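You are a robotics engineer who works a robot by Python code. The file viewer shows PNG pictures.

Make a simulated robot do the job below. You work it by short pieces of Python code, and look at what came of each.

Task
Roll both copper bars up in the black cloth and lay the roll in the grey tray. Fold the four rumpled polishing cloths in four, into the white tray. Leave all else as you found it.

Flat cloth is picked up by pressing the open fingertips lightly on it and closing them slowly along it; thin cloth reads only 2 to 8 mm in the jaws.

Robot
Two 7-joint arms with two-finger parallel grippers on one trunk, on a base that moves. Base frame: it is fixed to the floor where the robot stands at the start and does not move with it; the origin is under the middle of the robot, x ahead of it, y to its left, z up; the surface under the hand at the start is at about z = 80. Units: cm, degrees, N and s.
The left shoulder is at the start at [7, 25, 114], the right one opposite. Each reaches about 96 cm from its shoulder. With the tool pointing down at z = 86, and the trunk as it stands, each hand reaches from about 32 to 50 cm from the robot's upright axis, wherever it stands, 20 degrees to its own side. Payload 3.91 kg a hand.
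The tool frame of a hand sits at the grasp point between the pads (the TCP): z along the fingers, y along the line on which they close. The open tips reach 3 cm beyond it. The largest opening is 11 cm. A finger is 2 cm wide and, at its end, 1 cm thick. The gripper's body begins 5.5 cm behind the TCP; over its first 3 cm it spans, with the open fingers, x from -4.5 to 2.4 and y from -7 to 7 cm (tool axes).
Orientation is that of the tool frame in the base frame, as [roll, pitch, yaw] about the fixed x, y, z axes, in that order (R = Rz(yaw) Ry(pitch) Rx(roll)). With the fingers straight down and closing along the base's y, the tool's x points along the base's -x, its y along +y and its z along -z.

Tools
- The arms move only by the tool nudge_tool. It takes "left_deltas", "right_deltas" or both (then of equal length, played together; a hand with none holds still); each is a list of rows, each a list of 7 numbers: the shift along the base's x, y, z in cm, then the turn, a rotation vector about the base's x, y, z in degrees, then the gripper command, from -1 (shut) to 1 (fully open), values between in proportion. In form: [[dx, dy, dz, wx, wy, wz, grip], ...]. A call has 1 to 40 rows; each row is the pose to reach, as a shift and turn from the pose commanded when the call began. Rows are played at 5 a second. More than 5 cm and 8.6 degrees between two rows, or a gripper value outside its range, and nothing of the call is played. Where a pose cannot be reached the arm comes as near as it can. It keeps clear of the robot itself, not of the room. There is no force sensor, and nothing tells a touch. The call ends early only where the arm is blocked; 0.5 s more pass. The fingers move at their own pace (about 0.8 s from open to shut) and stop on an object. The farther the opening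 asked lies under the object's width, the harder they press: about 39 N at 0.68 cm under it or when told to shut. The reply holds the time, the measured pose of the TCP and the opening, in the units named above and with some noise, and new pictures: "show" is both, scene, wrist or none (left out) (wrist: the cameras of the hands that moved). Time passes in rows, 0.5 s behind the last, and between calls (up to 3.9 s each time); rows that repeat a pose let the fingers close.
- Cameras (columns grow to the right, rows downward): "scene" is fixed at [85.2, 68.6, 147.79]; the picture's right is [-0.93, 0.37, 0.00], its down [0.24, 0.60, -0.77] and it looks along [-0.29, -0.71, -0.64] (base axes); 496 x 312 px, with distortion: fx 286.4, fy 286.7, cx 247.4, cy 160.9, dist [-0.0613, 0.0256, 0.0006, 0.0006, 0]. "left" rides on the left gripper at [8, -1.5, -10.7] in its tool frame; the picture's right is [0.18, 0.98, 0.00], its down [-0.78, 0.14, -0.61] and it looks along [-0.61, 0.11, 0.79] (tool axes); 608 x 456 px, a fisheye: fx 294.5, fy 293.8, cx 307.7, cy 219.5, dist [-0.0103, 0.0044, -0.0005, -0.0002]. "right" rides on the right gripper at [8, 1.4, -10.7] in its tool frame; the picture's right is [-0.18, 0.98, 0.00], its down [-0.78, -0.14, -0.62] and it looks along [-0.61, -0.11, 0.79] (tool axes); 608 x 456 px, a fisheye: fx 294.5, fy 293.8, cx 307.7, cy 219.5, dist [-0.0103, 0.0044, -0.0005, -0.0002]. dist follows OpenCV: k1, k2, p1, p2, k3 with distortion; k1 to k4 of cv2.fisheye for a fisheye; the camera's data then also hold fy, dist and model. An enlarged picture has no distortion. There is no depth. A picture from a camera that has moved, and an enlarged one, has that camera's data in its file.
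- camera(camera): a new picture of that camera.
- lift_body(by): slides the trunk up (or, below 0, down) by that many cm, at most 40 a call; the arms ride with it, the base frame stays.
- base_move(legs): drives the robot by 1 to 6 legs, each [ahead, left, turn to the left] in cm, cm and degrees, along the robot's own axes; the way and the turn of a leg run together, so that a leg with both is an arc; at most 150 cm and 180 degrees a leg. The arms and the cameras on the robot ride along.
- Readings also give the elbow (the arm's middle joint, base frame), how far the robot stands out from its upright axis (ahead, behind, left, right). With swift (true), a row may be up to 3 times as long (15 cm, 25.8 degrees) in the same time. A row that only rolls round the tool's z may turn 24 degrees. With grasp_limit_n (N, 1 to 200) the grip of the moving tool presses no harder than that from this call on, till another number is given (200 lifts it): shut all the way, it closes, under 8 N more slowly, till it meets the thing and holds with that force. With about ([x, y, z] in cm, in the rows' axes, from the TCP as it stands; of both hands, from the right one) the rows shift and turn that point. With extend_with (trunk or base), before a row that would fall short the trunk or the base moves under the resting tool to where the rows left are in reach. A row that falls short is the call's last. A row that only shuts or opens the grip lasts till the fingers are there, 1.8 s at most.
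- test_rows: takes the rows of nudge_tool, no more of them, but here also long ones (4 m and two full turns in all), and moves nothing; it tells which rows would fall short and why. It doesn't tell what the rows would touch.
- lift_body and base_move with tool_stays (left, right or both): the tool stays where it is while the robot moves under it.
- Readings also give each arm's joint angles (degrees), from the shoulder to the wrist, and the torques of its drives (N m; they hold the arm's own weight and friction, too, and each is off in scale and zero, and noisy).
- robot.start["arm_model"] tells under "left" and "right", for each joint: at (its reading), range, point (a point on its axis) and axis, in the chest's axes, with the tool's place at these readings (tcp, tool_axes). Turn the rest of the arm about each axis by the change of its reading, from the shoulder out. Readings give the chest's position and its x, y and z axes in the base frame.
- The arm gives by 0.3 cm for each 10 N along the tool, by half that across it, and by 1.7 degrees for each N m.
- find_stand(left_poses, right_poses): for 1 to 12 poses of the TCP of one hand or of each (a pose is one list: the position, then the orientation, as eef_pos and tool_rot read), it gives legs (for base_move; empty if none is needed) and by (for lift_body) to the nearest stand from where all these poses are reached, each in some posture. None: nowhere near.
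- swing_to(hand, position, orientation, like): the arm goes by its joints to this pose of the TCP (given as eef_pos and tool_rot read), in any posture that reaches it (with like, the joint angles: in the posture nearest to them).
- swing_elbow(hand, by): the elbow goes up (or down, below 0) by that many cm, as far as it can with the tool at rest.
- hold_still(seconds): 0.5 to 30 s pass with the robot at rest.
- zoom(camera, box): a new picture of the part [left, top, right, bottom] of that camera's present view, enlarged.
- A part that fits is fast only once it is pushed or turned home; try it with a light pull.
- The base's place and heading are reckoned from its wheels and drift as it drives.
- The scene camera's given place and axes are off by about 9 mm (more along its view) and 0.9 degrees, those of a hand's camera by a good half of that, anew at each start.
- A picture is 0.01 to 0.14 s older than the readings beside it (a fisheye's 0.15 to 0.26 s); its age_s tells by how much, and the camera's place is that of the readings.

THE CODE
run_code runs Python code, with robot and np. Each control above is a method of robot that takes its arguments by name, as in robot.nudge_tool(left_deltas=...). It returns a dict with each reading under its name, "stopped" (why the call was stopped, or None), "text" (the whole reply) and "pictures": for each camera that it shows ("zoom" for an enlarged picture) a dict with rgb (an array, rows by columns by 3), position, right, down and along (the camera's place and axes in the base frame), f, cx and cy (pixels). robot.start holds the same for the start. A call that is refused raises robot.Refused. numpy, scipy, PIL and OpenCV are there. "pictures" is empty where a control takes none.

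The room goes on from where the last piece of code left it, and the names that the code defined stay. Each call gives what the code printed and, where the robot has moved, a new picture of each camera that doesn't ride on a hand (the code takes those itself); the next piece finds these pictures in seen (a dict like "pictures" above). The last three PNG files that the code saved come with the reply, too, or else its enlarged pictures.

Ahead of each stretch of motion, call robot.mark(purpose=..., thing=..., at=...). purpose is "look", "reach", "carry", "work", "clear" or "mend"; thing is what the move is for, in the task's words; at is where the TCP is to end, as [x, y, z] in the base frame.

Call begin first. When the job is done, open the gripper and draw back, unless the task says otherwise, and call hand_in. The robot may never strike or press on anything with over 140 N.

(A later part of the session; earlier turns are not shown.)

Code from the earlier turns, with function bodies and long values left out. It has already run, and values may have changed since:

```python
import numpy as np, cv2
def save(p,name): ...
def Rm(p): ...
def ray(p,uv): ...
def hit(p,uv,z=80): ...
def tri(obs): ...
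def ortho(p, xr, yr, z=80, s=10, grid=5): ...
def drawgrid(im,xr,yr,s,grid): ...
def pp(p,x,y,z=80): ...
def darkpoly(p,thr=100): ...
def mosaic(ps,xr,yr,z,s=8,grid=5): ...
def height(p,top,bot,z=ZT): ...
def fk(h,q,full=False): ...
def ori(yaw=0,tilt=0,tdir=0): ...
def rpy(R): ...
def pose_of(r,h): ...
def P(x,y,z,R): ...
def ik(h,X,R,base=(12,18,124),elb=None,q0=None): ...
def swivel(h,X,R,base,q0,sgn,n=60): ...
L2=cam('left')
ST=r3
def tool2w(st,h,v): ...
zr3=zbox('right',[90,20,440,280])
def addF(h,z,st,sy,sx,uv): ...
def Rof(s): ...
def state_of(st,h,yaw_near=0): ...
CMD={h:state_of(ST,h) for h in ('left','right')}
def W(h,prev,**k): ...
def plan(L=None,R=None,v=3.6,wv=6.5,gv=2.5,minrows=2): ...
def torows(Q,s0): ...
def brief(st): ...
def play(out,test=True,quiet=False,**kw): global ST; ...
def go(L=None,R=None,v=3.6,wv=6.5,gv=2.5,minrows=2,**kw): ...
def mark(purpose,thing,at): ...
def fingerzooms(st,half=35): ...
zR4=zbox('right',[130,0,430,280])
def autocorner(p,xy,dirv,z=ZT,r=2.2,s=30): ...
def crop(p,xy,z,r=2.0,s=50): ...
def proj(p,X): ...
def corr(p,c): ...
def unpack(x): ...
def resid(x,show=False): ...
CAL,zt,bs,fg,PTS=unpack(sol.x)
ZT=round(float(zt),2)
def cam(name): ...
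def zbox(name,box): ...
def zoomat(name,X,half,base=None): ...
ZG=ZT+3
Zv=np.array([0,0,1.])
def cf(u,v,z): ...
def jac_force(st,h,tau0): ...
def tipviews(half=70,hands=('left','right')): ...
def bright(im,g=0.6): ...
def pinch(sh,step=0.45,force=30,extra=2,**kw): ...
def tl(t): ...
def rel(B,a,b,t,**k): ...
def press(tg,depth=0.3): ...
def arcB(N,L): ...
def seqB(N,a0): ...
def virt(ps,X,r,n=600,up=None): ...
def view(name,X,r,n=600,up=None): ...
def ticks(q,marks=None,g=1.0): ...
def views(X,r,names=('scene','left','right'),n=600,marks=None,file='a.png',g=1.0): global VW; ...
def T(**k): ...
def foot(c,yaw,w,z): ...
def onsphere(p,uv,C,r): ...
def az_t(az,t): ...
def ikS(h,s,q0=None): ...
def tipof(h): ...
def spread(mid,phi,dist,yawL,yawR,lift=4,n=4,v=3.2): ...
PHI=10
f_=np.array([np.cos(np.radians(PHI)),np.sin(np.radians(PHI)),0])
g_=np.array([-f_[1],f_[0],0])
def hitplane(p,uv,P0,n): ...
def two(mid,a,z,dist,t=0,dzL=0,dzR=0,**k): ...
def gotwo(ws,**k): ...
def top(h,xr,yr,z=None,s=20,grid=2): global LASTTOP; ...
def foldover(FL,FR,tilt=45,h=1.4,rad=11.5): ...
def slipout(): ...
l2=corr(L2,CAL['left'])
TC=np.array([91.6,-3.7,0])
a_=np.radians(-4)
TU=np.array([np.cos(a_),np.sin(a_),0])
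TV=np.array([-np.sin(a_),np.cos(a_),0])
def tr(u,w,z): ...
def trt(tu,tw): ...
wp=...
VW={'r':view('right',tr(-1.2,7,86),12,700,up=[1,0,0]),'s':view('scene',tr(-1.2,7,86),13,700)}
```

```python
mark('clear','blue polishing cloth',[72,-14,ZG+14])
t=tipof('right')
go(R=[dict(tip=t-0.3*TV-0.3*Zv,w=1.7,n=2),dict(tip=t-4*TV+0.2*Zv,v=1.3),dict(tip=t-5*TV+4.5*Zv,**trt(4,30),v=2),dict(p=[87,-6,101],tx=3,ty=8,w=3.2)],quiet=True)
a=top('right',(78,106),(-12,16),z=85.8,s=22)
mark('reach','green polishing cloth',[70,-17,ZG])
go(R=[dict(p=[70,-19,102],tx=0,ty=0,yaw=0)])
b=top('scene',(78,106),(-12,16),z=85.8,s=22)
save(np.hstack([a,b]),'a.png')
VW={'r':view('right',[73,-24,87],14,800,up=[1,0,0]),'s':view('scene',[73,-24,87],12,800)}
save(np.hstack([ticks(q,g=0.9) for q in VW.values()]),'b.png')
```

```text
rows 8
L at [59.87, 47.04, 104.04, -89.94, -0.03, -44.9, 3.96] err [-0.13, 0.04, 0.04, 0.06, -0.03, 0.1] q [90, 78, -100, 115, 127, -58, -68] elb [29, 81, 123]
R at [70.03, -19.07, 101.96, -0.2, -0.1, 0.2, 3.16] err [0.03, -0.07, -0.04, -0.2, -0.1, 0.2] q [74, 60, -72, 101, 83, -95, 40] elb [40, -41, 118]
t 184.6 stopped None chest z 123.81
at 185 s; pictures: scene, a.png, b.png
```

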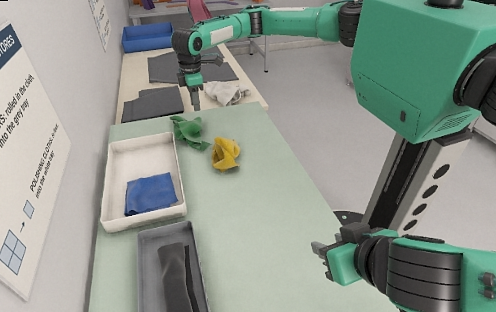

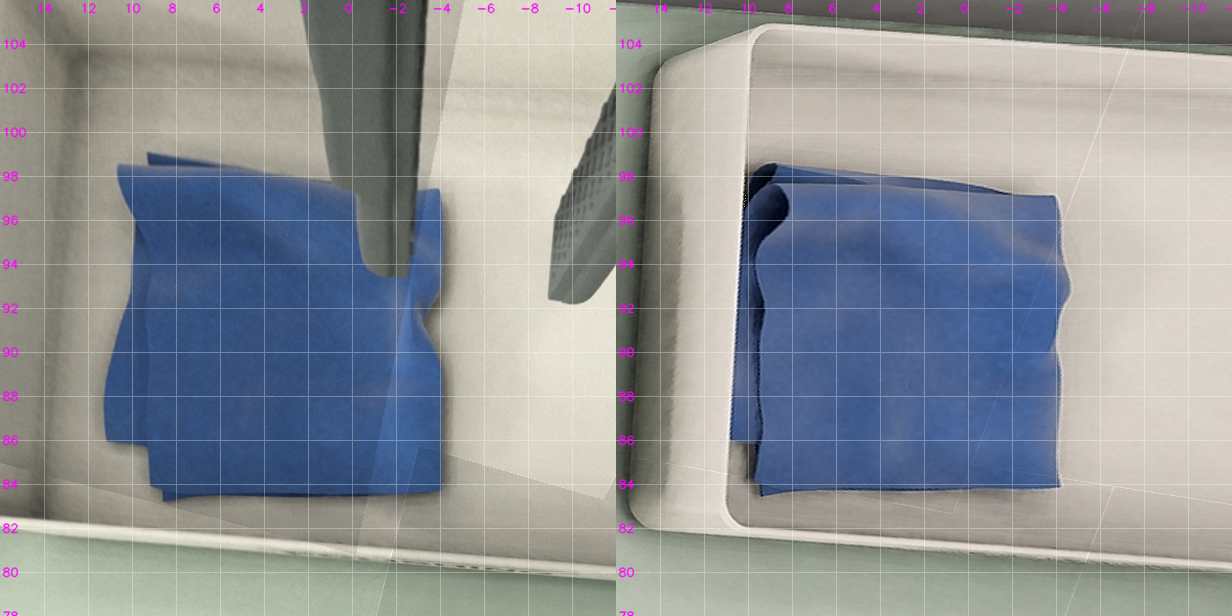

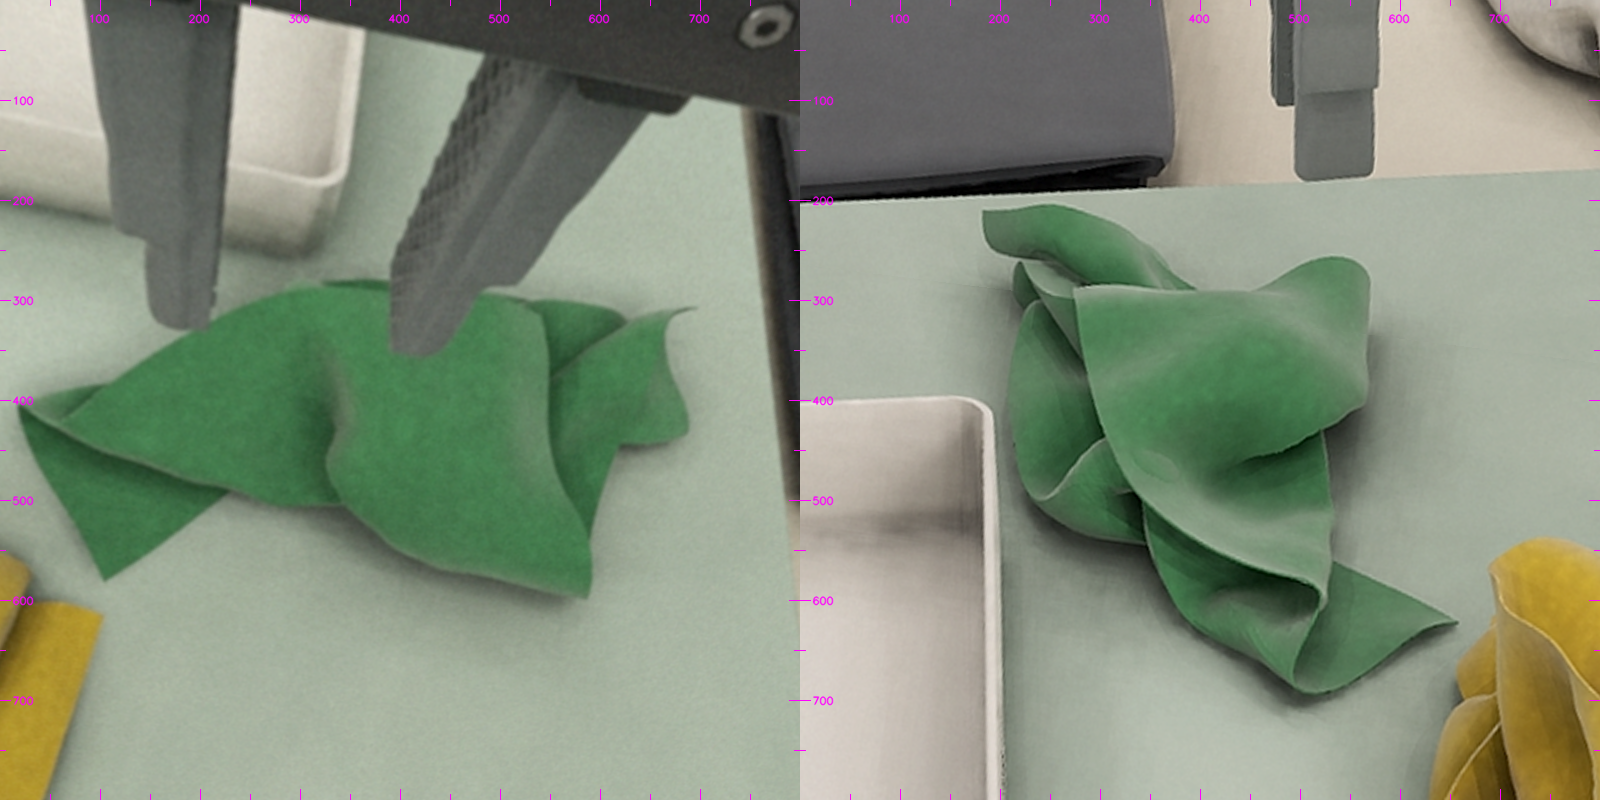

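```python
G3=T(r=(697,308),s=(183,212)); G2=T(r=(520,300),s=(275,288)); G1=T(r=(105,580),s=(658,622))
VW={'r':view('right',G3+[-1,1,-1],5,500,up=[1,0,0]),'s':view('scene',G3+[-1,1,-1],5,500),'o':virt([corr(zR4,CAL['right'])],G3+[-1,1,-1],5,500,up=[0,0,1]),'p':virt([corr(zr3,CAL['right'])],G3+[-1,1,-1],5,500,up=[0,0,1])}
save(np.hstack([ticks(q,{'G3':G3},g=0.8) for q in VW.values()]),'a.png')
```

```text
[ 78.53 -36.86  86.52] miss [0.01 0.01]
[ 76.4  -27.87  88.91] miss [0.07 0.07]
[ 66.76 -14.82  84.88] miss [0.02 0.02]
at 185 s; pictures: a.png
```

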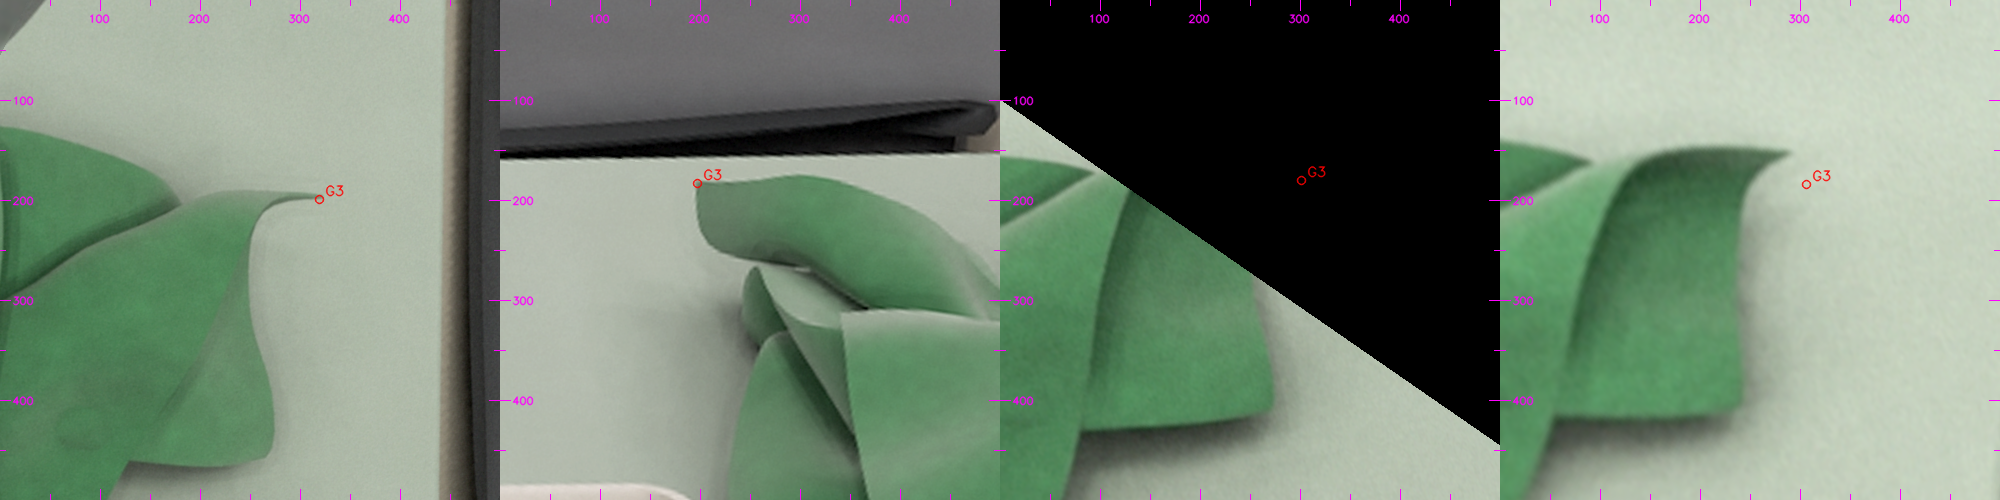

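```python
def uv_(az): return np.array([np.cos(np.radians(az)),np.sin(np.radians(az)),0])
AZ=25; dv=uv_(AZ)
c=np.array([66.76,-14.9,0])+dv*1.2+uv_(AZ-90)*0.5
mark('reach','green polishing cloth',[c[0],c[1],ZG])
go(R=[dict(p=[c[0],c[1],ZG+5.5],yaw=AZ+90,w=3.3)],wv=7.8)
VW={'r':view('right',[68,-15,85.5],5.5,700,up=[1,0,0]),'s':view('scene',[68,-15,85.5],5.5,700)}
save(np.hstack([ticks(q,foot(c,AZ+90,3.3,ZT+0.2),g=0.9) for q in VW.values()]),'a.png')
```

```text
rows 18
L at [59.86, 47.04, 104.05, -89.94, -0.03, -44.9, 3.96] err [-0.14, 0.04, 0.05, 0.06, -0.03, 0.1] q [90, 78, -100, 115, 127, -58, -68] elb [29, 81, 123]
R at [68.02, -14.89, 93.42, 115.2, -0.05, -0.13, 3.28] err [-0.04, -0.04, -0.04, 0.2, -0.05, -0.13] q [70, 57, -81, 104, 78, -85, -69] elb [41, -40, 116]
t 188.6 stopped None chest z 123.71
at 189 s; pictures: scene, a.png
```

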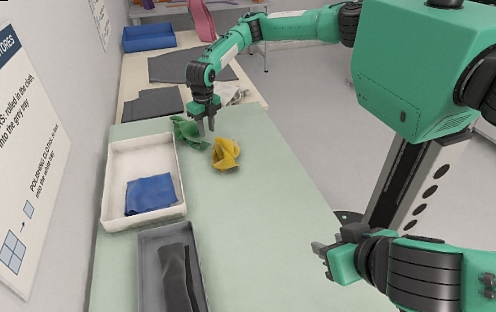

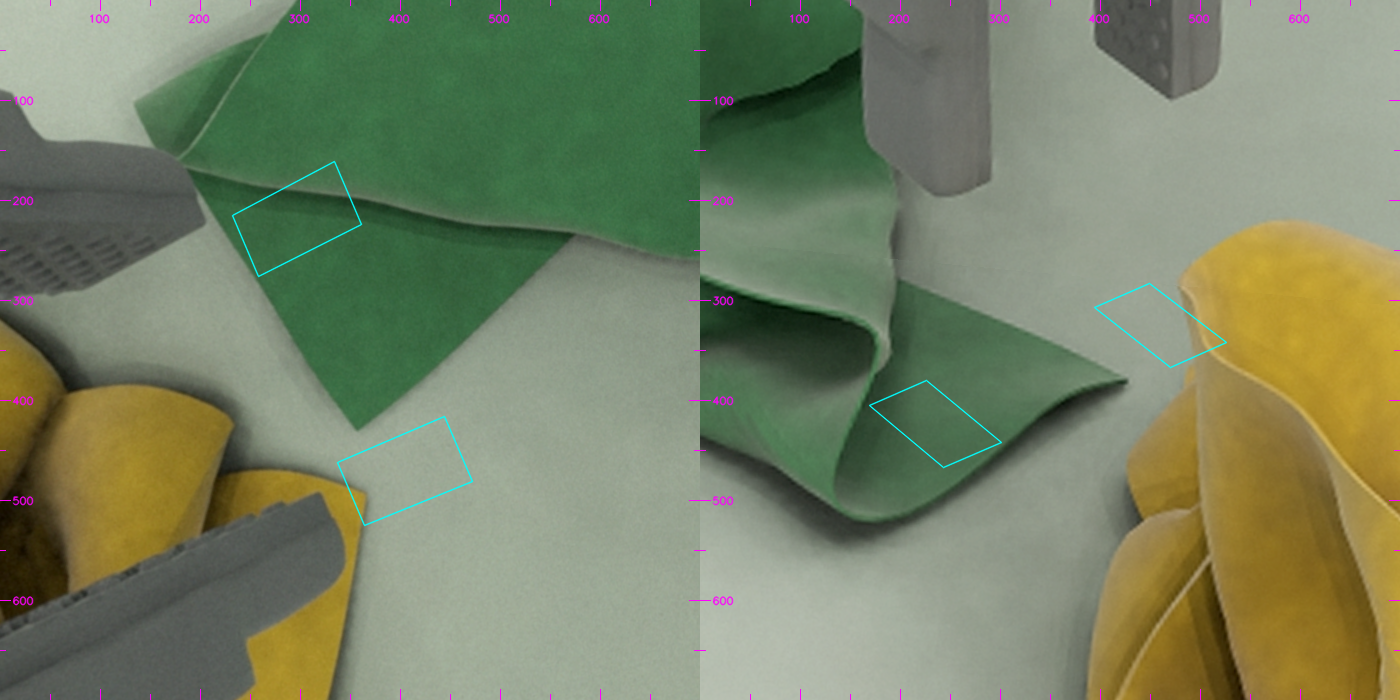

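```python
tipc=hit(VW['r'],(358,430),ZT+0.2); print(tipc)
c=tipc+dv*1.25+uv_(AZ-90)*0.7; c0=c-dv*0.6
go(R=[dict(p=[c0[0],c0[1],90.3],w=2.9,v=2,**az_t(AZ,1.5)),dict(p=[c0[0]+0.1,c0[1],89.3],v=1),dict(p=[c[0],c[1],88.7],v=0.7),dict(z=87.85,v=0.5)],quiet=True)
print(ST['right_eef_pos']); a=tipviews(80,('right',))
save(a,'a.png')
```

```text
[ 66.6831521  -15.00183456  85.16      ]
[68.05, -15.16, 88.14]
at 190 s; pictures: scene, a.png
```

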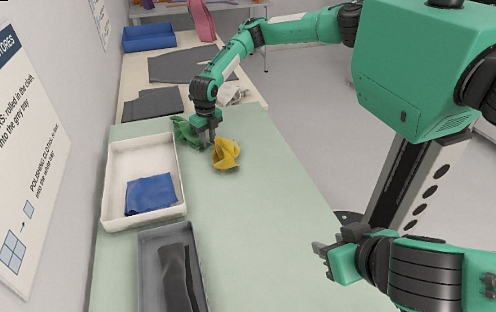

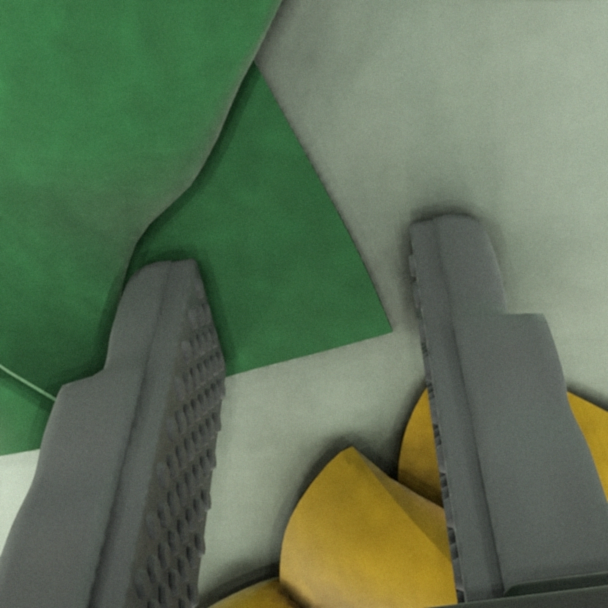

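```python
pinch({'right':1.35*dv},step=0.4)
save(np.hstack([tipviews(80,('right',)),view('scene',tipof('right'),4,608)['rgb']]),'a.png')
```

```text
rows 9
L at [59.84, 47.06, 104.04, -89.94, -0.03, -44.9, 3.96] err [-0.16, 0.06, 0.04, 0.06, -0.03, 0.1] q [90, 78, -100, 115, 127, -58, -68] elb [29, 81, 123]
R at [69.31, -14.58, 88.18, 115.2, 1.72, 0.81, 0.16] err [-0.03, -0.04, 0.33, 0.2, 0.36, 0.18] q [66, 55, -82, 100, 74, -79, -70] elb [41, -39, 114]
t 192.1 stopped None chest z 123.73
at 192 s; pictures: scene, a.png
```

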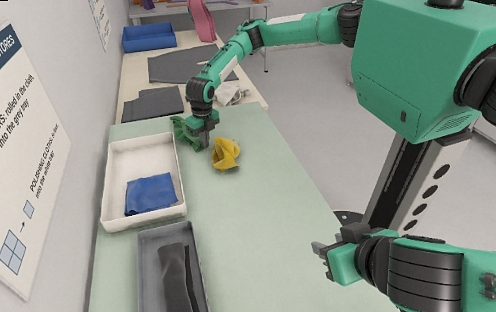

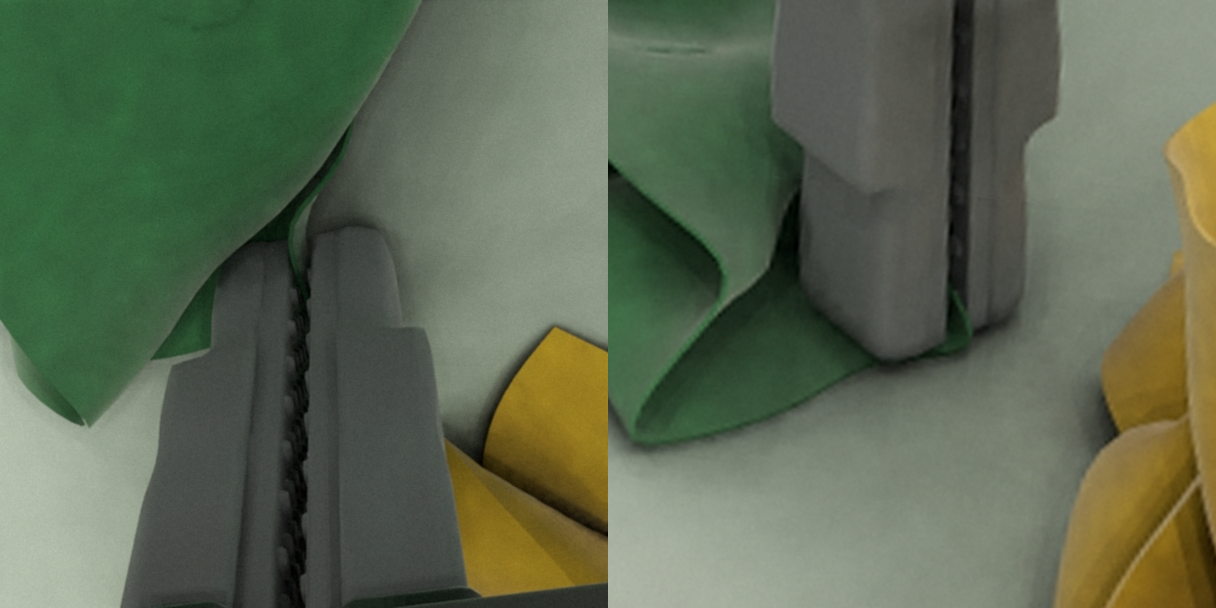

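```python
mark('carry','green polishing cloth',[70,-6,130])
go(R=[dict(z=92,tx=0,ty=0,v=2),dict(p=[70,-19,106],yaw=105,tx=3,ty=4),dict(p=[71,-19,121],yaw=95,tx=6,ty=10),dict(p=[71,-13,129.5],tx=8,ty=14,yaw=88,v=3),dict(p=[70,-6,130.5],ty=15,yaw=85,v=2)],v=4)
robot.hold_still(seconds=1.5)
A_=tipof('right')
views(A_-Zv*21,20,names=('scene','left','right'),n=650,g=0.7);
```

```text
rows 18
L at [59.87, 47.04, 104.05, -89.94, -0.03, -44.9, 3.96] err [-0.13, 0.04, 0.05, 0.06, -0.03, 0.1] q [90, 78, -100, 115, 127, -58, -68] elb [29, 81, 124]
R at [70.04, -6.02, 130.48, 85.06, 7.97, 15.21, 0.16] err [0.04, -0.02, -0.02, 0.06, -0.03, 0.21] q [99, 47, -64, 96, 104, -104, -30] elb [47, -35, 129]
t 196.4 stopped None chest z 123.79
at 199 s; pictures: scene, a.png
```

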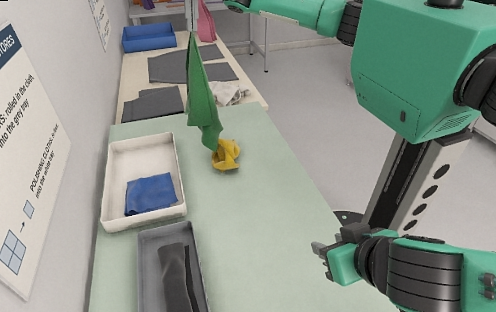

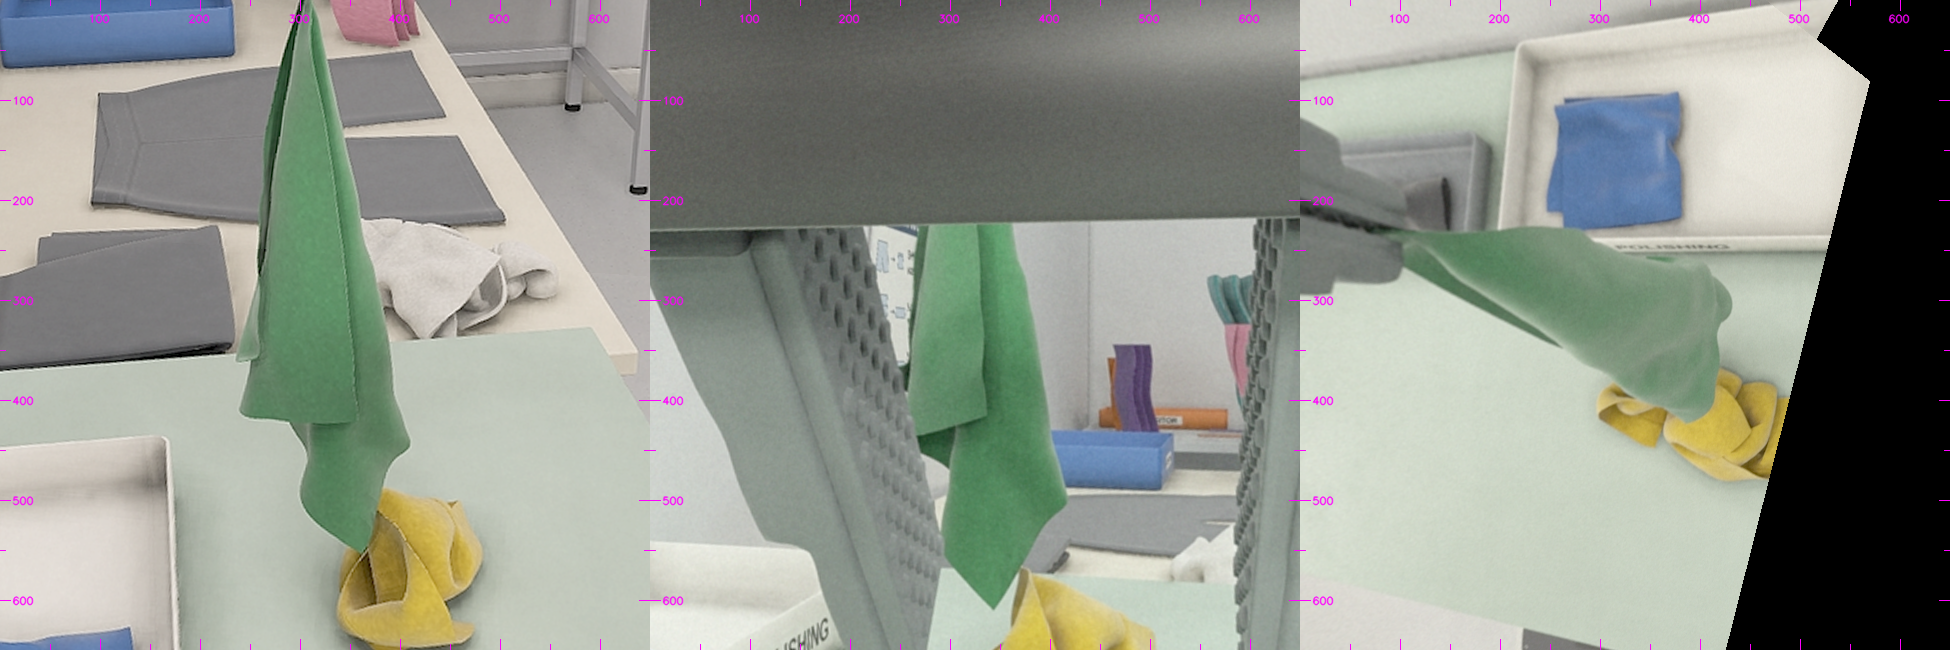

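```python
D=T(s=(357,422),l=(336,415))
views(D+[0,-2,-1],8,names=('scene','left'),n=700,g=0.7,marks={'D':D});
```

```text
[ 69.11  -1.98 101.38] miss [0.08 0.08]
at 199 s; pictures: a.png
```

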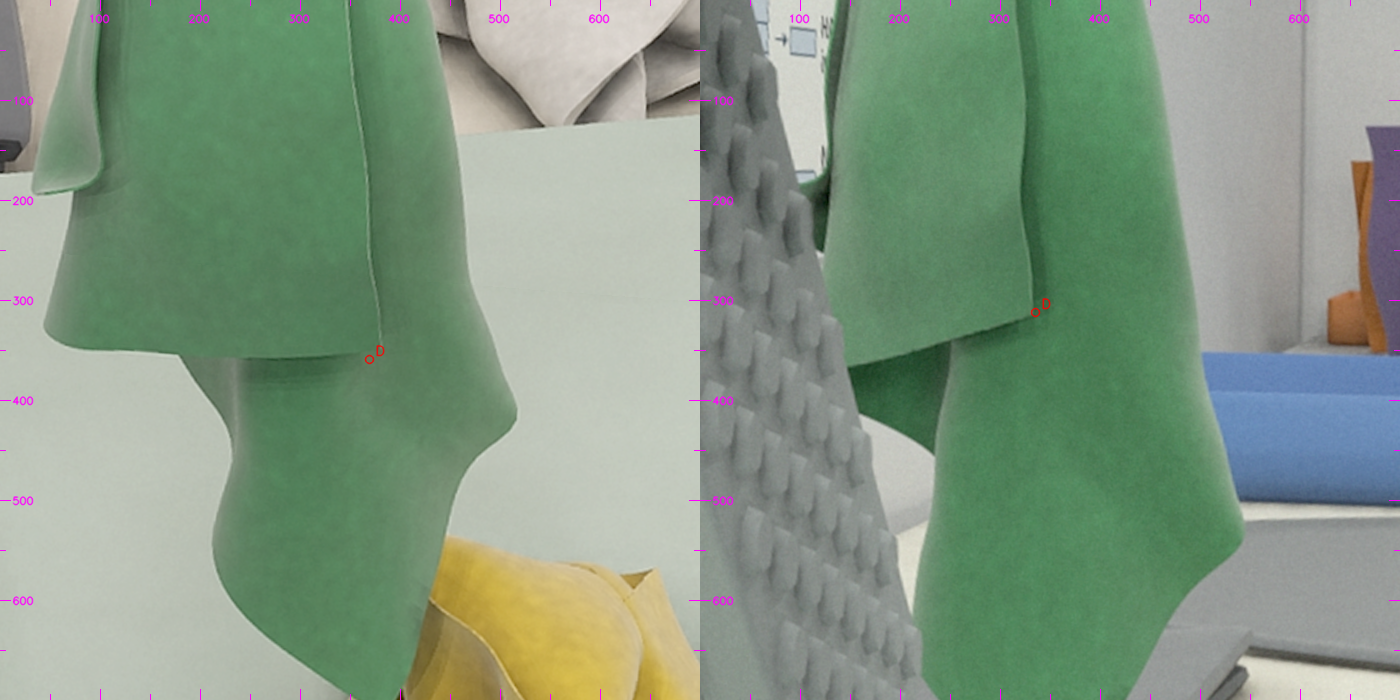

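```python
D=T(s=(382,350),l=(334,318)); T(s=(45,325),l=(125,365)); T(s=(517,412),l=(545,535)); T(s=(213,545),l=(215,620))
VO=VW
views([73,-6,101],7,names=('scene','left','right'),n=600,g=0.7,marks={'D':D}); print(A_)
```

```text
[ 68.97  -2.08 101.37] miss [0.23 0.23]
[75.49 -8.   99.53] miss [0.12 0.12]
[64.61 -6.76 96.  ] miss [0.32 0.32]
[72.35 -5.64 93.95] miss [0.34 0.34]
[ 70.41276005  -5.2260749  127.63108573]
at 199 s; pictures: a.png
```

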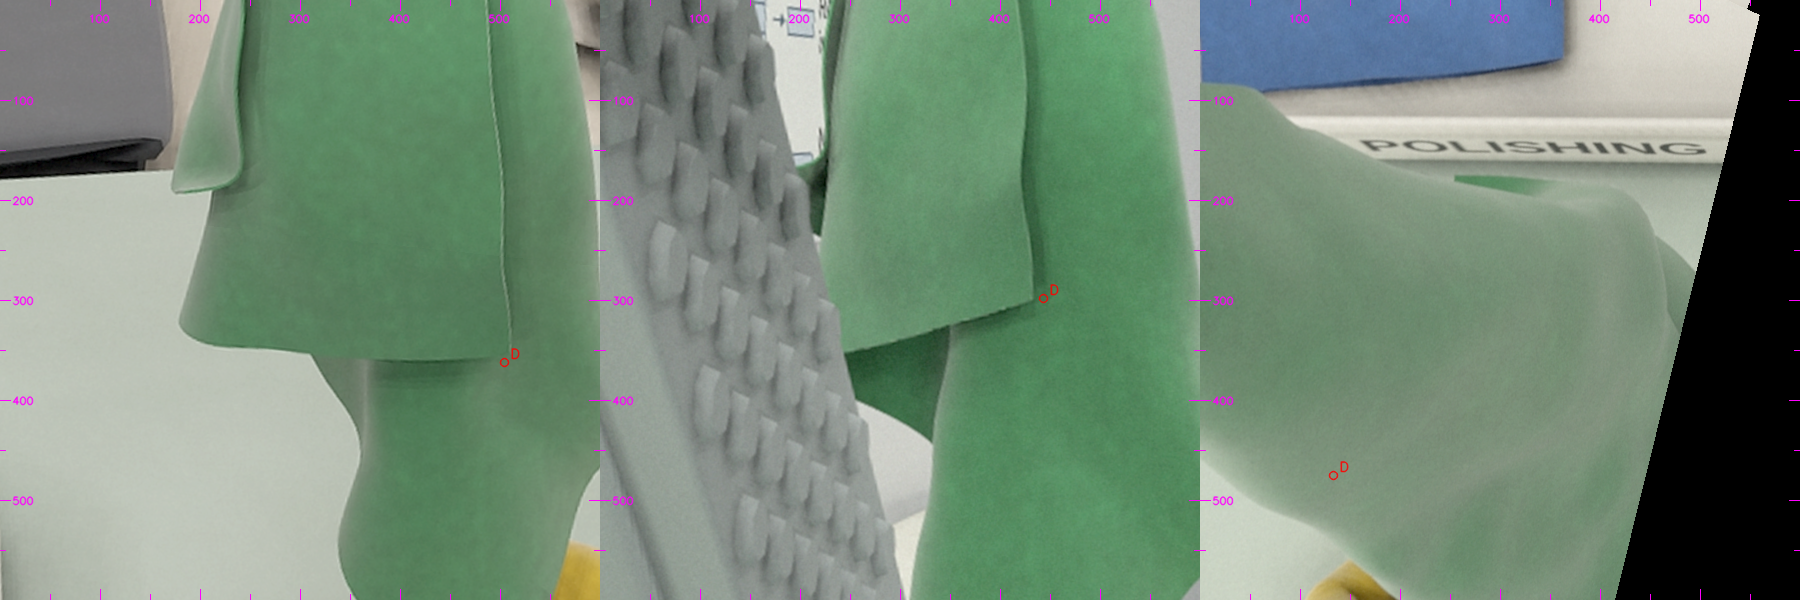

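```python
mark('reach','green polishing cloth',[65,17,101])
go(R=[dict(p=[67,4,130.5],yaw=60,**az_t(38,17)),dict(p=[63,12,129.5],yaw=40,**az_t(17,17),v=1.8)],
   L=[dict(tip=[61,35,103],yaw=-82,**az_t(-82,60),w=3),dict(tip=[62.6,25,103.6],yaw=-75,**az_t(-75,70),w=2.6)],v=2.6)
robot.hold_still(seconds=2)
views([65,15,100.5],6.5,names=('scene','left','right'),n=600,g=0.7);
```

```text
rows 11
L at [61.74, 27.84, 104.65, -74.78, 18.28, -67.88, 2.68] err [-0.13, 0.12, 0.02, 0.22, 0.17, -0.27] q [82, 61, -102, 124, 133, -11, -60] elb [40, 77, 121]
R at [63.02, 12.0, 129.48, 39.99, 16.03, 4.91, 0.16] err [0.02, 0.0, -0.02, -0.01, -0.23, -0.06] q [108, 28, -73, 108, 98, -102, 42] elb [53, -24, 135]
t 201.5 stopped None chest z 123.72
at 206 s; pictures: scene, a.png
```

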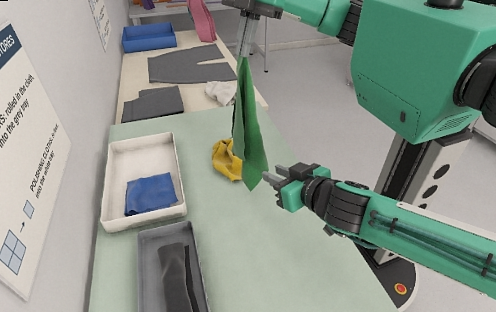

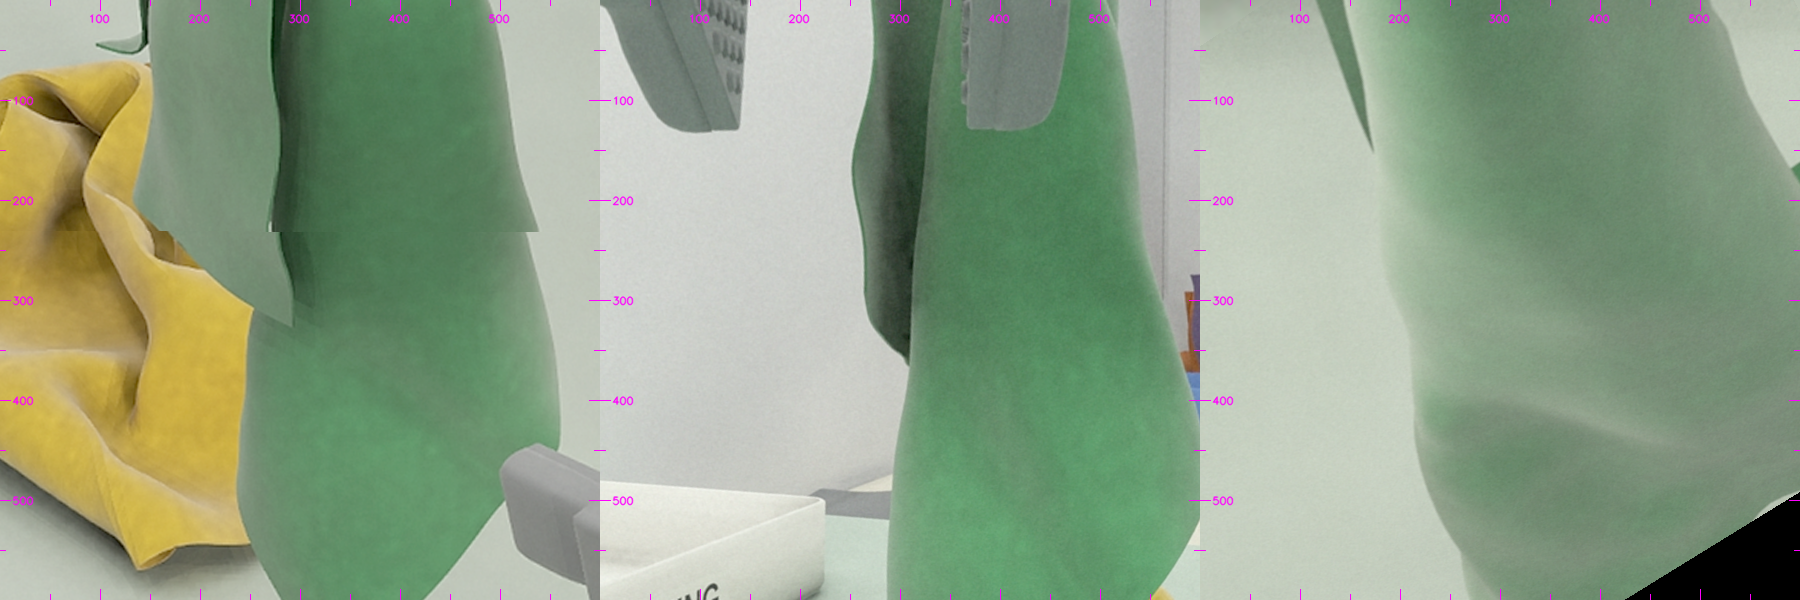

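```python
views([65.5,15,100.5],6,names=('scene','left'),n=750,g=0.7);
```

```text
at 206 s; pictures: a.png
```

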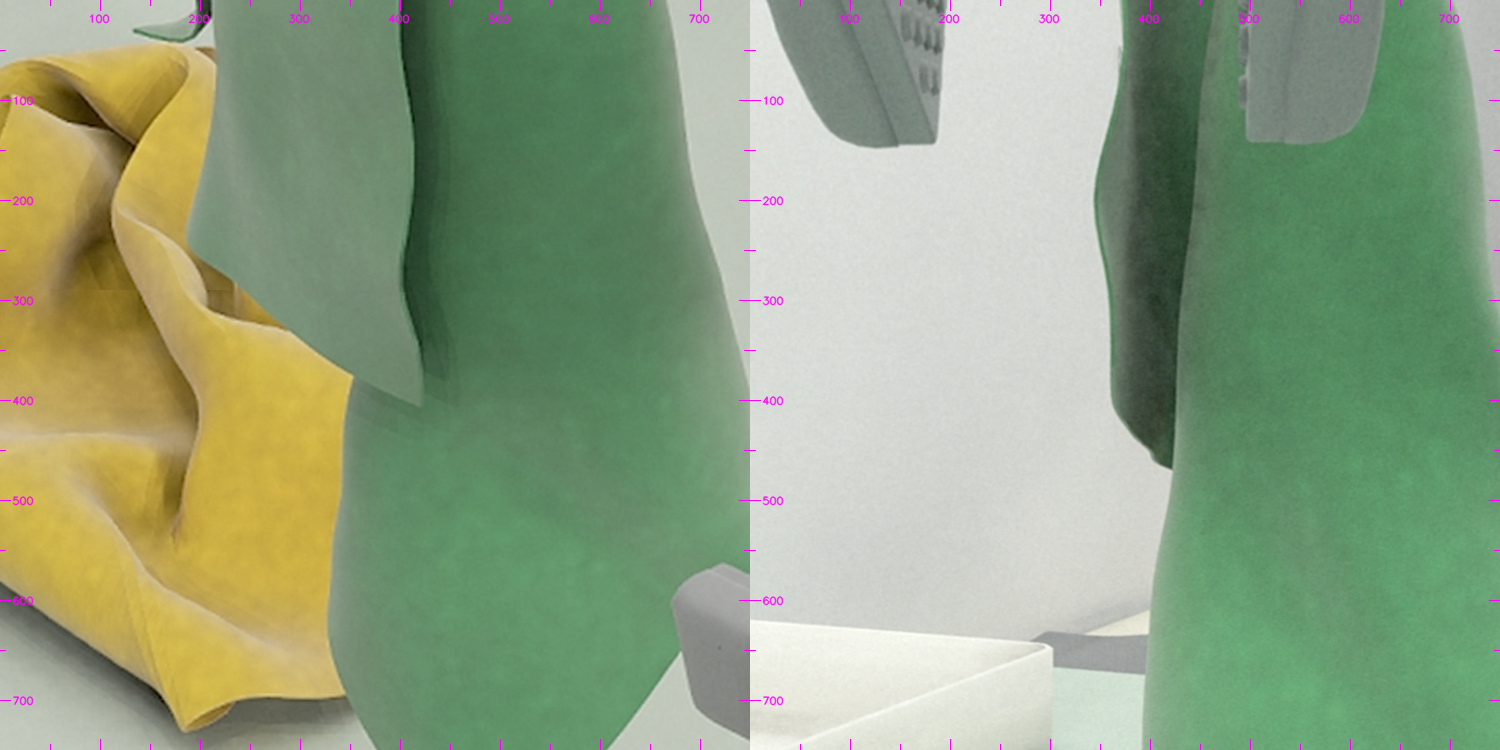

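```python
D=T(s=(421,406),l=(361,400))
X,R=pose_of(ST,'left'); print(np.round(R.inv().apply(D-X),2))
o=dict(yaw=-76,**az_t(-76,70)); Rg=Rof([0,0,0,o['yaw'],o['tx'],o['ty']])
tg=D-Rg.apply([0.7,-0.75,1.2])
go(L=[dict(p=tg-Rg.apply([0,0,3.4]),**o)],v=2,quiet=True)
mk={'pad':np.array([tool2w(ST,'left',[sx,-1.43,zz]) for sx,zz in ((-1,3),(-1,6.4),(1,6.4),(1,3))])}
views(D+[0,0,1],4,names=('scene','left'),n=700,g=0.7,marks=mk);
```

```text
[ 65.22  15.94 100.27] miss [0.24 0.24]
[-0.05  0.26 13.15]
at 208 s; pictures: scene, a.png
```

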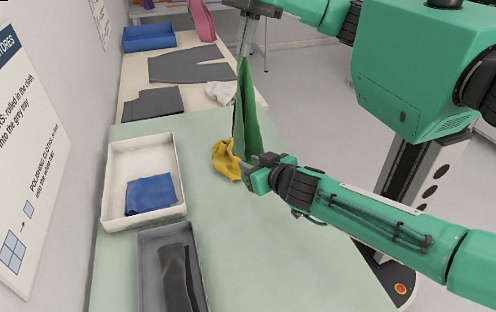

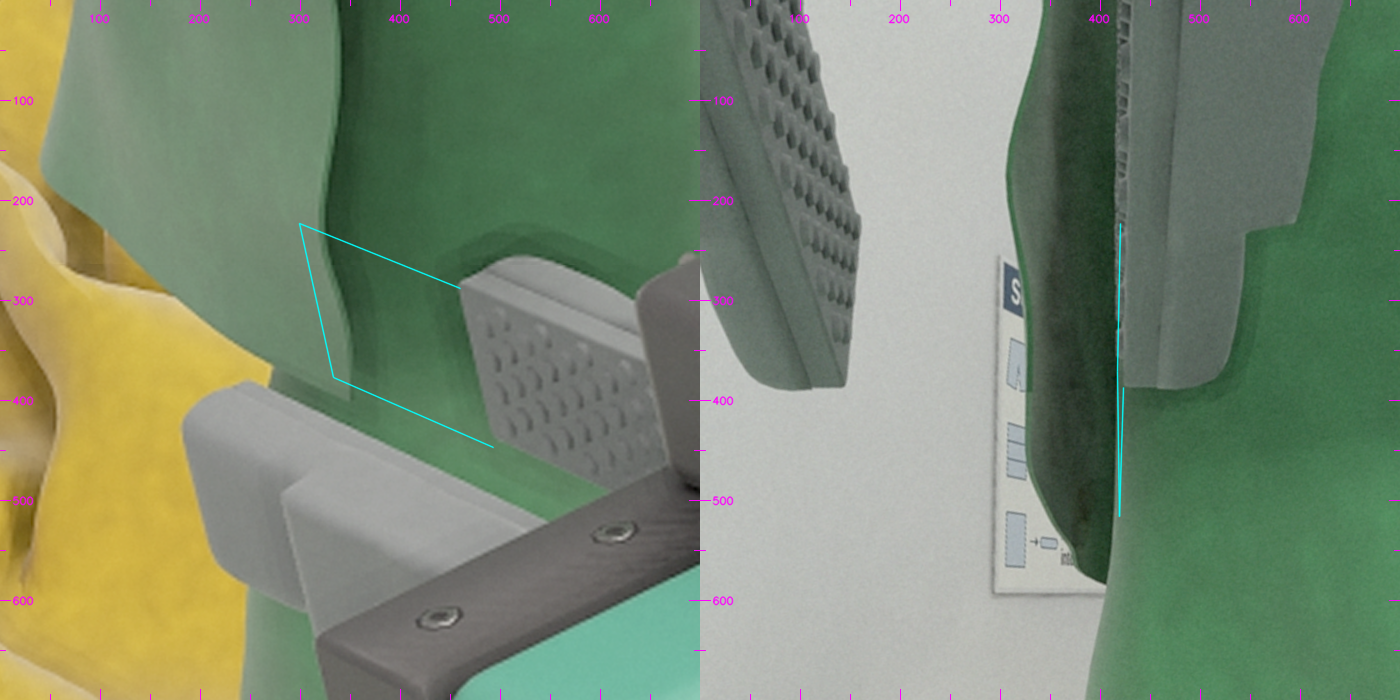

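```python
D=T(s=(349,401),l=(328,465)); X,R=pose_of(ST,'left'); d=R.inv().apply(D-X); print(np.round(d,2))
sh=d-np.array([0.7,-0.95,1.1]); c=CMD['left'][:3]
go(L=[dict(p=c+R.apply([sh[0],sh[1],0.5]),v=1),dict(p=c+R.apply(sh),v=1)],quiet=True)
views(tool2w(ST,'left',[0,0,2]),4,names=('scene','left'),n=600,g=0.7);
```

```text
[ 65.33  15.71 100.12] miss [0.25 0.25]
[ 0.8  -0.58  5.  ]
at 210 s; pictures: scene, a.png
```

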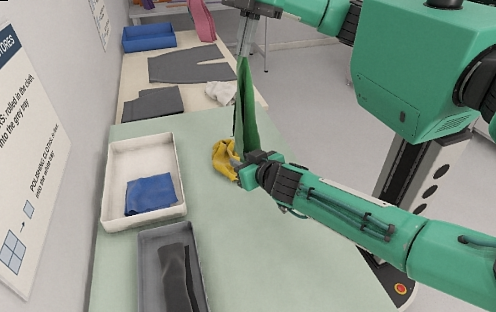

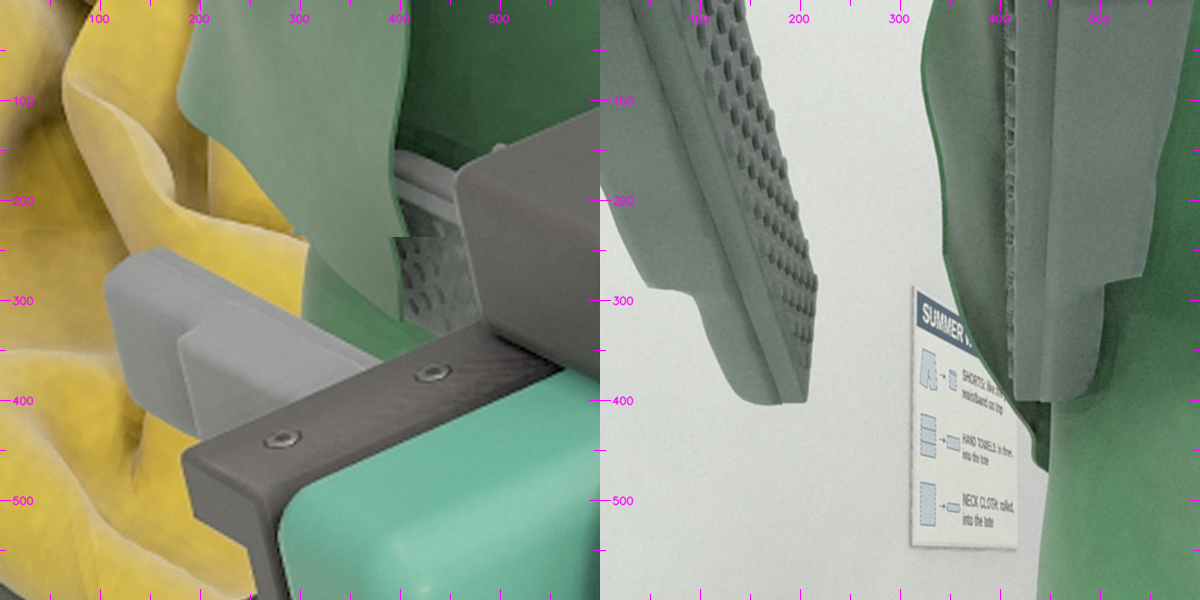

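```python
D=T(s=(402,321),l=(345,255)); X,R=pose_of(ST,'left'); d=R.inv().apply(D-X); print(np.round(d,2))
pinch({'left':R.apply([np.clip(d[0]-0.7,-.5,.5),-0.6,np.clip(d[2]-1.0,-.6,.6)])},step=0.6)
views(tool2w(ST,'left',[0,0,2]),4,names=('scene','left'),n=600,g=0.7);
print(np.linalg.norm(tool2w(ST,'left',[-1,0,1])-tipof('right')))
```

```text
[ 65.54  16.09 100.72] miss [0.03 0.03]
[ 0.23 -0.7   0.64]
rows 6
L at [65.47, 16.75, 101.7, -75.93, 16.68, -68.19, 0.16] err [-0.11, 0.07, 0.06, 0.07, -0.26, -0.27] q [86, 41, -110, 114, 133, -1, -55] elb [50, 67, 121]
R at [63.04, 11.91, 129.45, 40.01, 15.96, 4.99, 0.16] err [0.04, -0.09, -0.05, 0.01, -0.3, 0.02] q [108, 28, -73, 108, 98, -102, 42] elb [53, -24, 135]
t 211.4 stopped None chest z 123.65
24.621878928647448
at 213 s; pictures: scene, a.png
```

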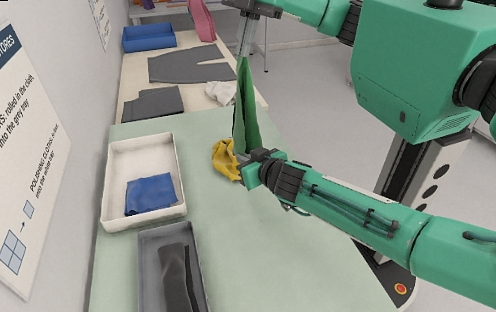

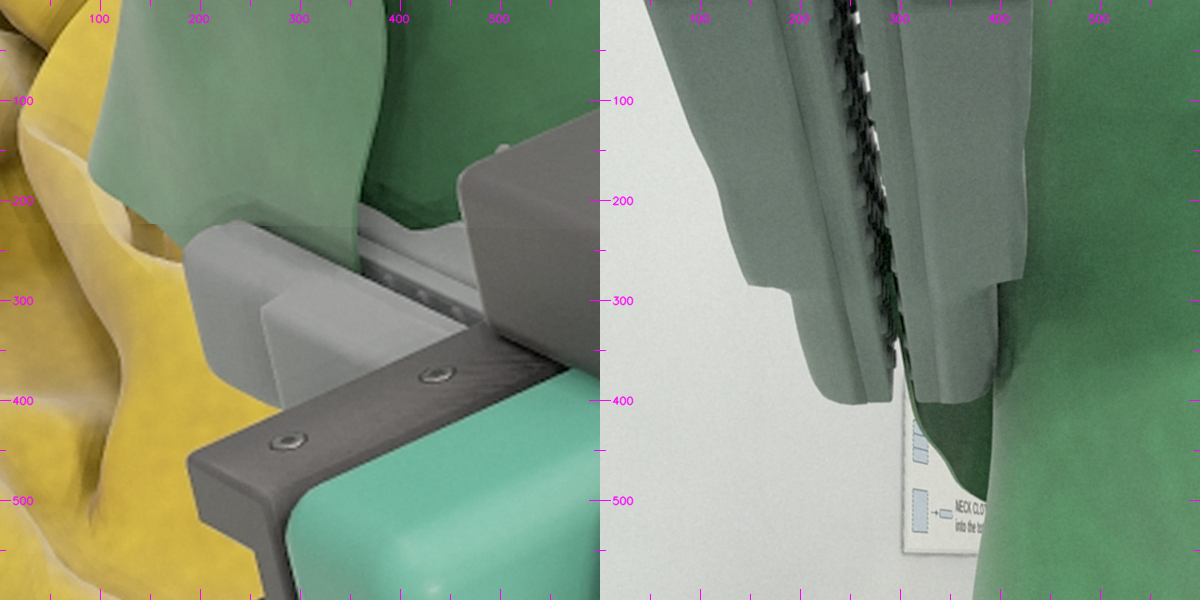

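```python
def setphi(p):
    global PHI,f_,g_
    PHI=p; f_=uv_(p); g_=uv_(p+90)
setphi(0); mid=np.array([57,25,114.5])
mark('work','green polishing cloth',[57,37.6,117.5])
spread(mid,PHI,25.2,-90,90)
robot.hold_still(seconds=0.5)
VW={'s':view('scene',[57,25,100],20,700),'l':view('left',tipof('left')-Zv*6,9,700),'r':view('right',tipof('right')-Zv*6,9,700)}
save(np.hstack([ticks(q,g=0.7) for q in VW.values()]),'a.png')
```

```text
rows 13
L at [56.93, 37.67, 117.63, -90.1, -0.1, -0.1, 0.16] err [-0.07, 0.07, 0.13, -0.1, -0.1, -0.1] q [137, 46, -123, 124, 118, -77, -25] elb [40, 70, 144]
R at [57.0, 12.35, 117.51, 89.9, -0.1, 0.3, 0.16] err [0.0, -0.05, 0.01, -0.1, -0.1, 0.3] q [101, 28, -81, 116, 105, -98, 0] elb [54, -24, 131]
t 215.7 stopped None chest z 123.69
at 217 s; pictures: scene
```

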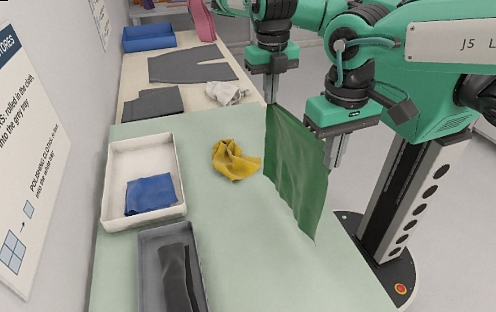

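```python
VW={'s':view('scene',[57,25,100],20,600),'t':view('scene',tipof('right')+g_*3-Zv*2,7,600),'r':view('right',tipof('right')-Zv*8,12,600)}
save(np.hstack([ticks(q,g=0.7) for q in VW.values()]),'a.png')
```

```text
at 217 s; pictures: a.png
```

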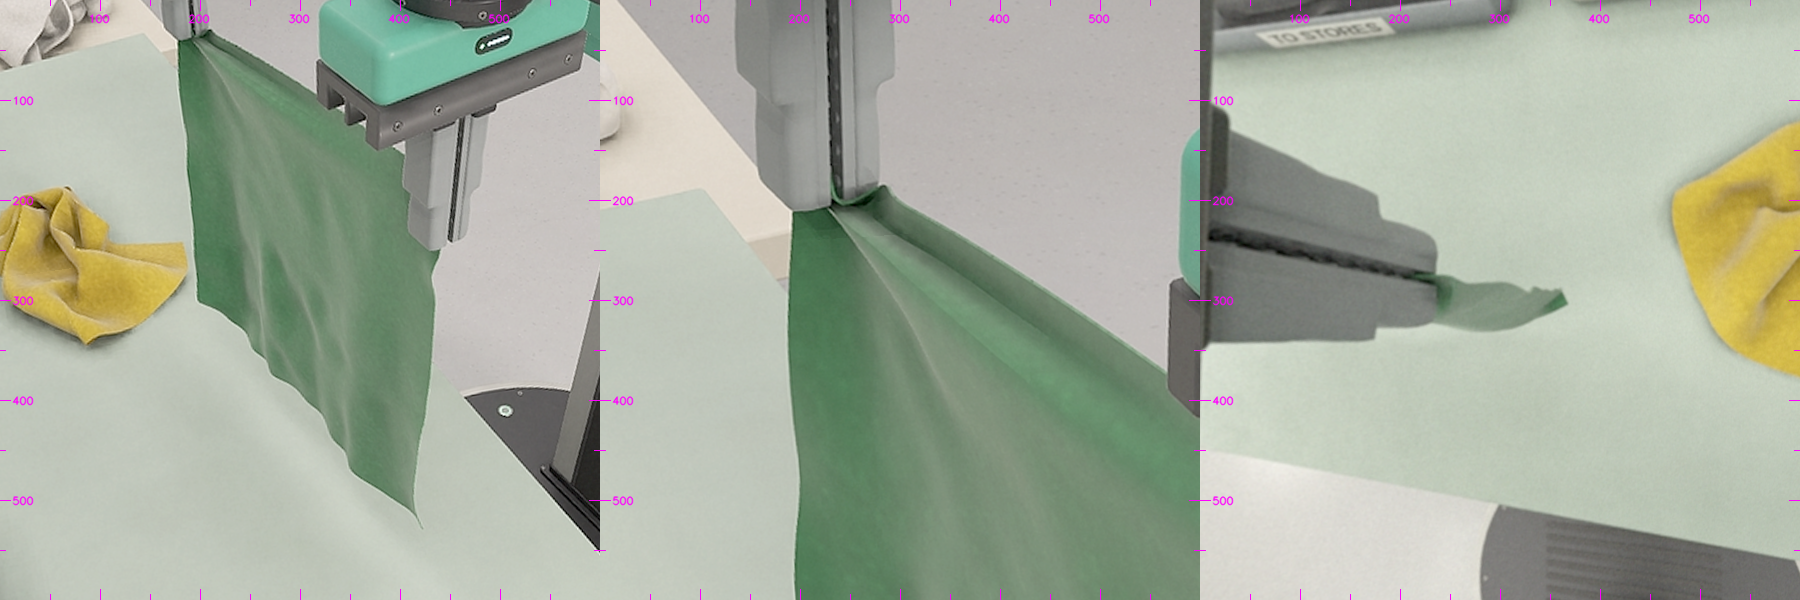

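```python
for uv in ((198,302),(423,529),(300,395)): 
    p_=hitplane(VW['s'],uv,mid,f_); print(np.round(p_,1),round((p_-mid)@g_,1))
mark('work','green polishing cloth',[73.5,37.5,101])
gotwo([two(mid,0.6,112.6,25.0),two(mid,5.5,109.3,25.0),two(mid,11.3,103.6,25.0),two(mid,16.5,98,25.0)],v=2.0)
save(bright(np.hstack([top('left',(52,80),(20,46),s=22),top('right',(52,80),(2,28),s=22),top('scene',(52,80),(14,44),s=22)]),0.8),'a.png')
```

```text
[57.   9.2 87.4] -15.8
[57.  39.5 91.4] 14.5
[57.  25.  90.6] 0.0
rows 14
L at [73.4, 37.6, 101.05, -90.2, -0.1, 0.2, 0.16] err [-0.1, 0.1, 0.05, -0.2, -0.1, 0.2] q [111, 34, -125, 97, 106, -66, -37] elb [51, 64, 135]
R at [73.46, 12.47, 100.97, 90.0, -0.0, 0.2, 0.16] err [-0.04, -0.03, -0.03, 0.0, -0.0, 0.2] q [88, 22, -92, 89, 88, -87, -23] elb [57, -21, 122]
t 220.9 stopped None chest z 123.74
at 221 s; pictures: scene, a.png
```

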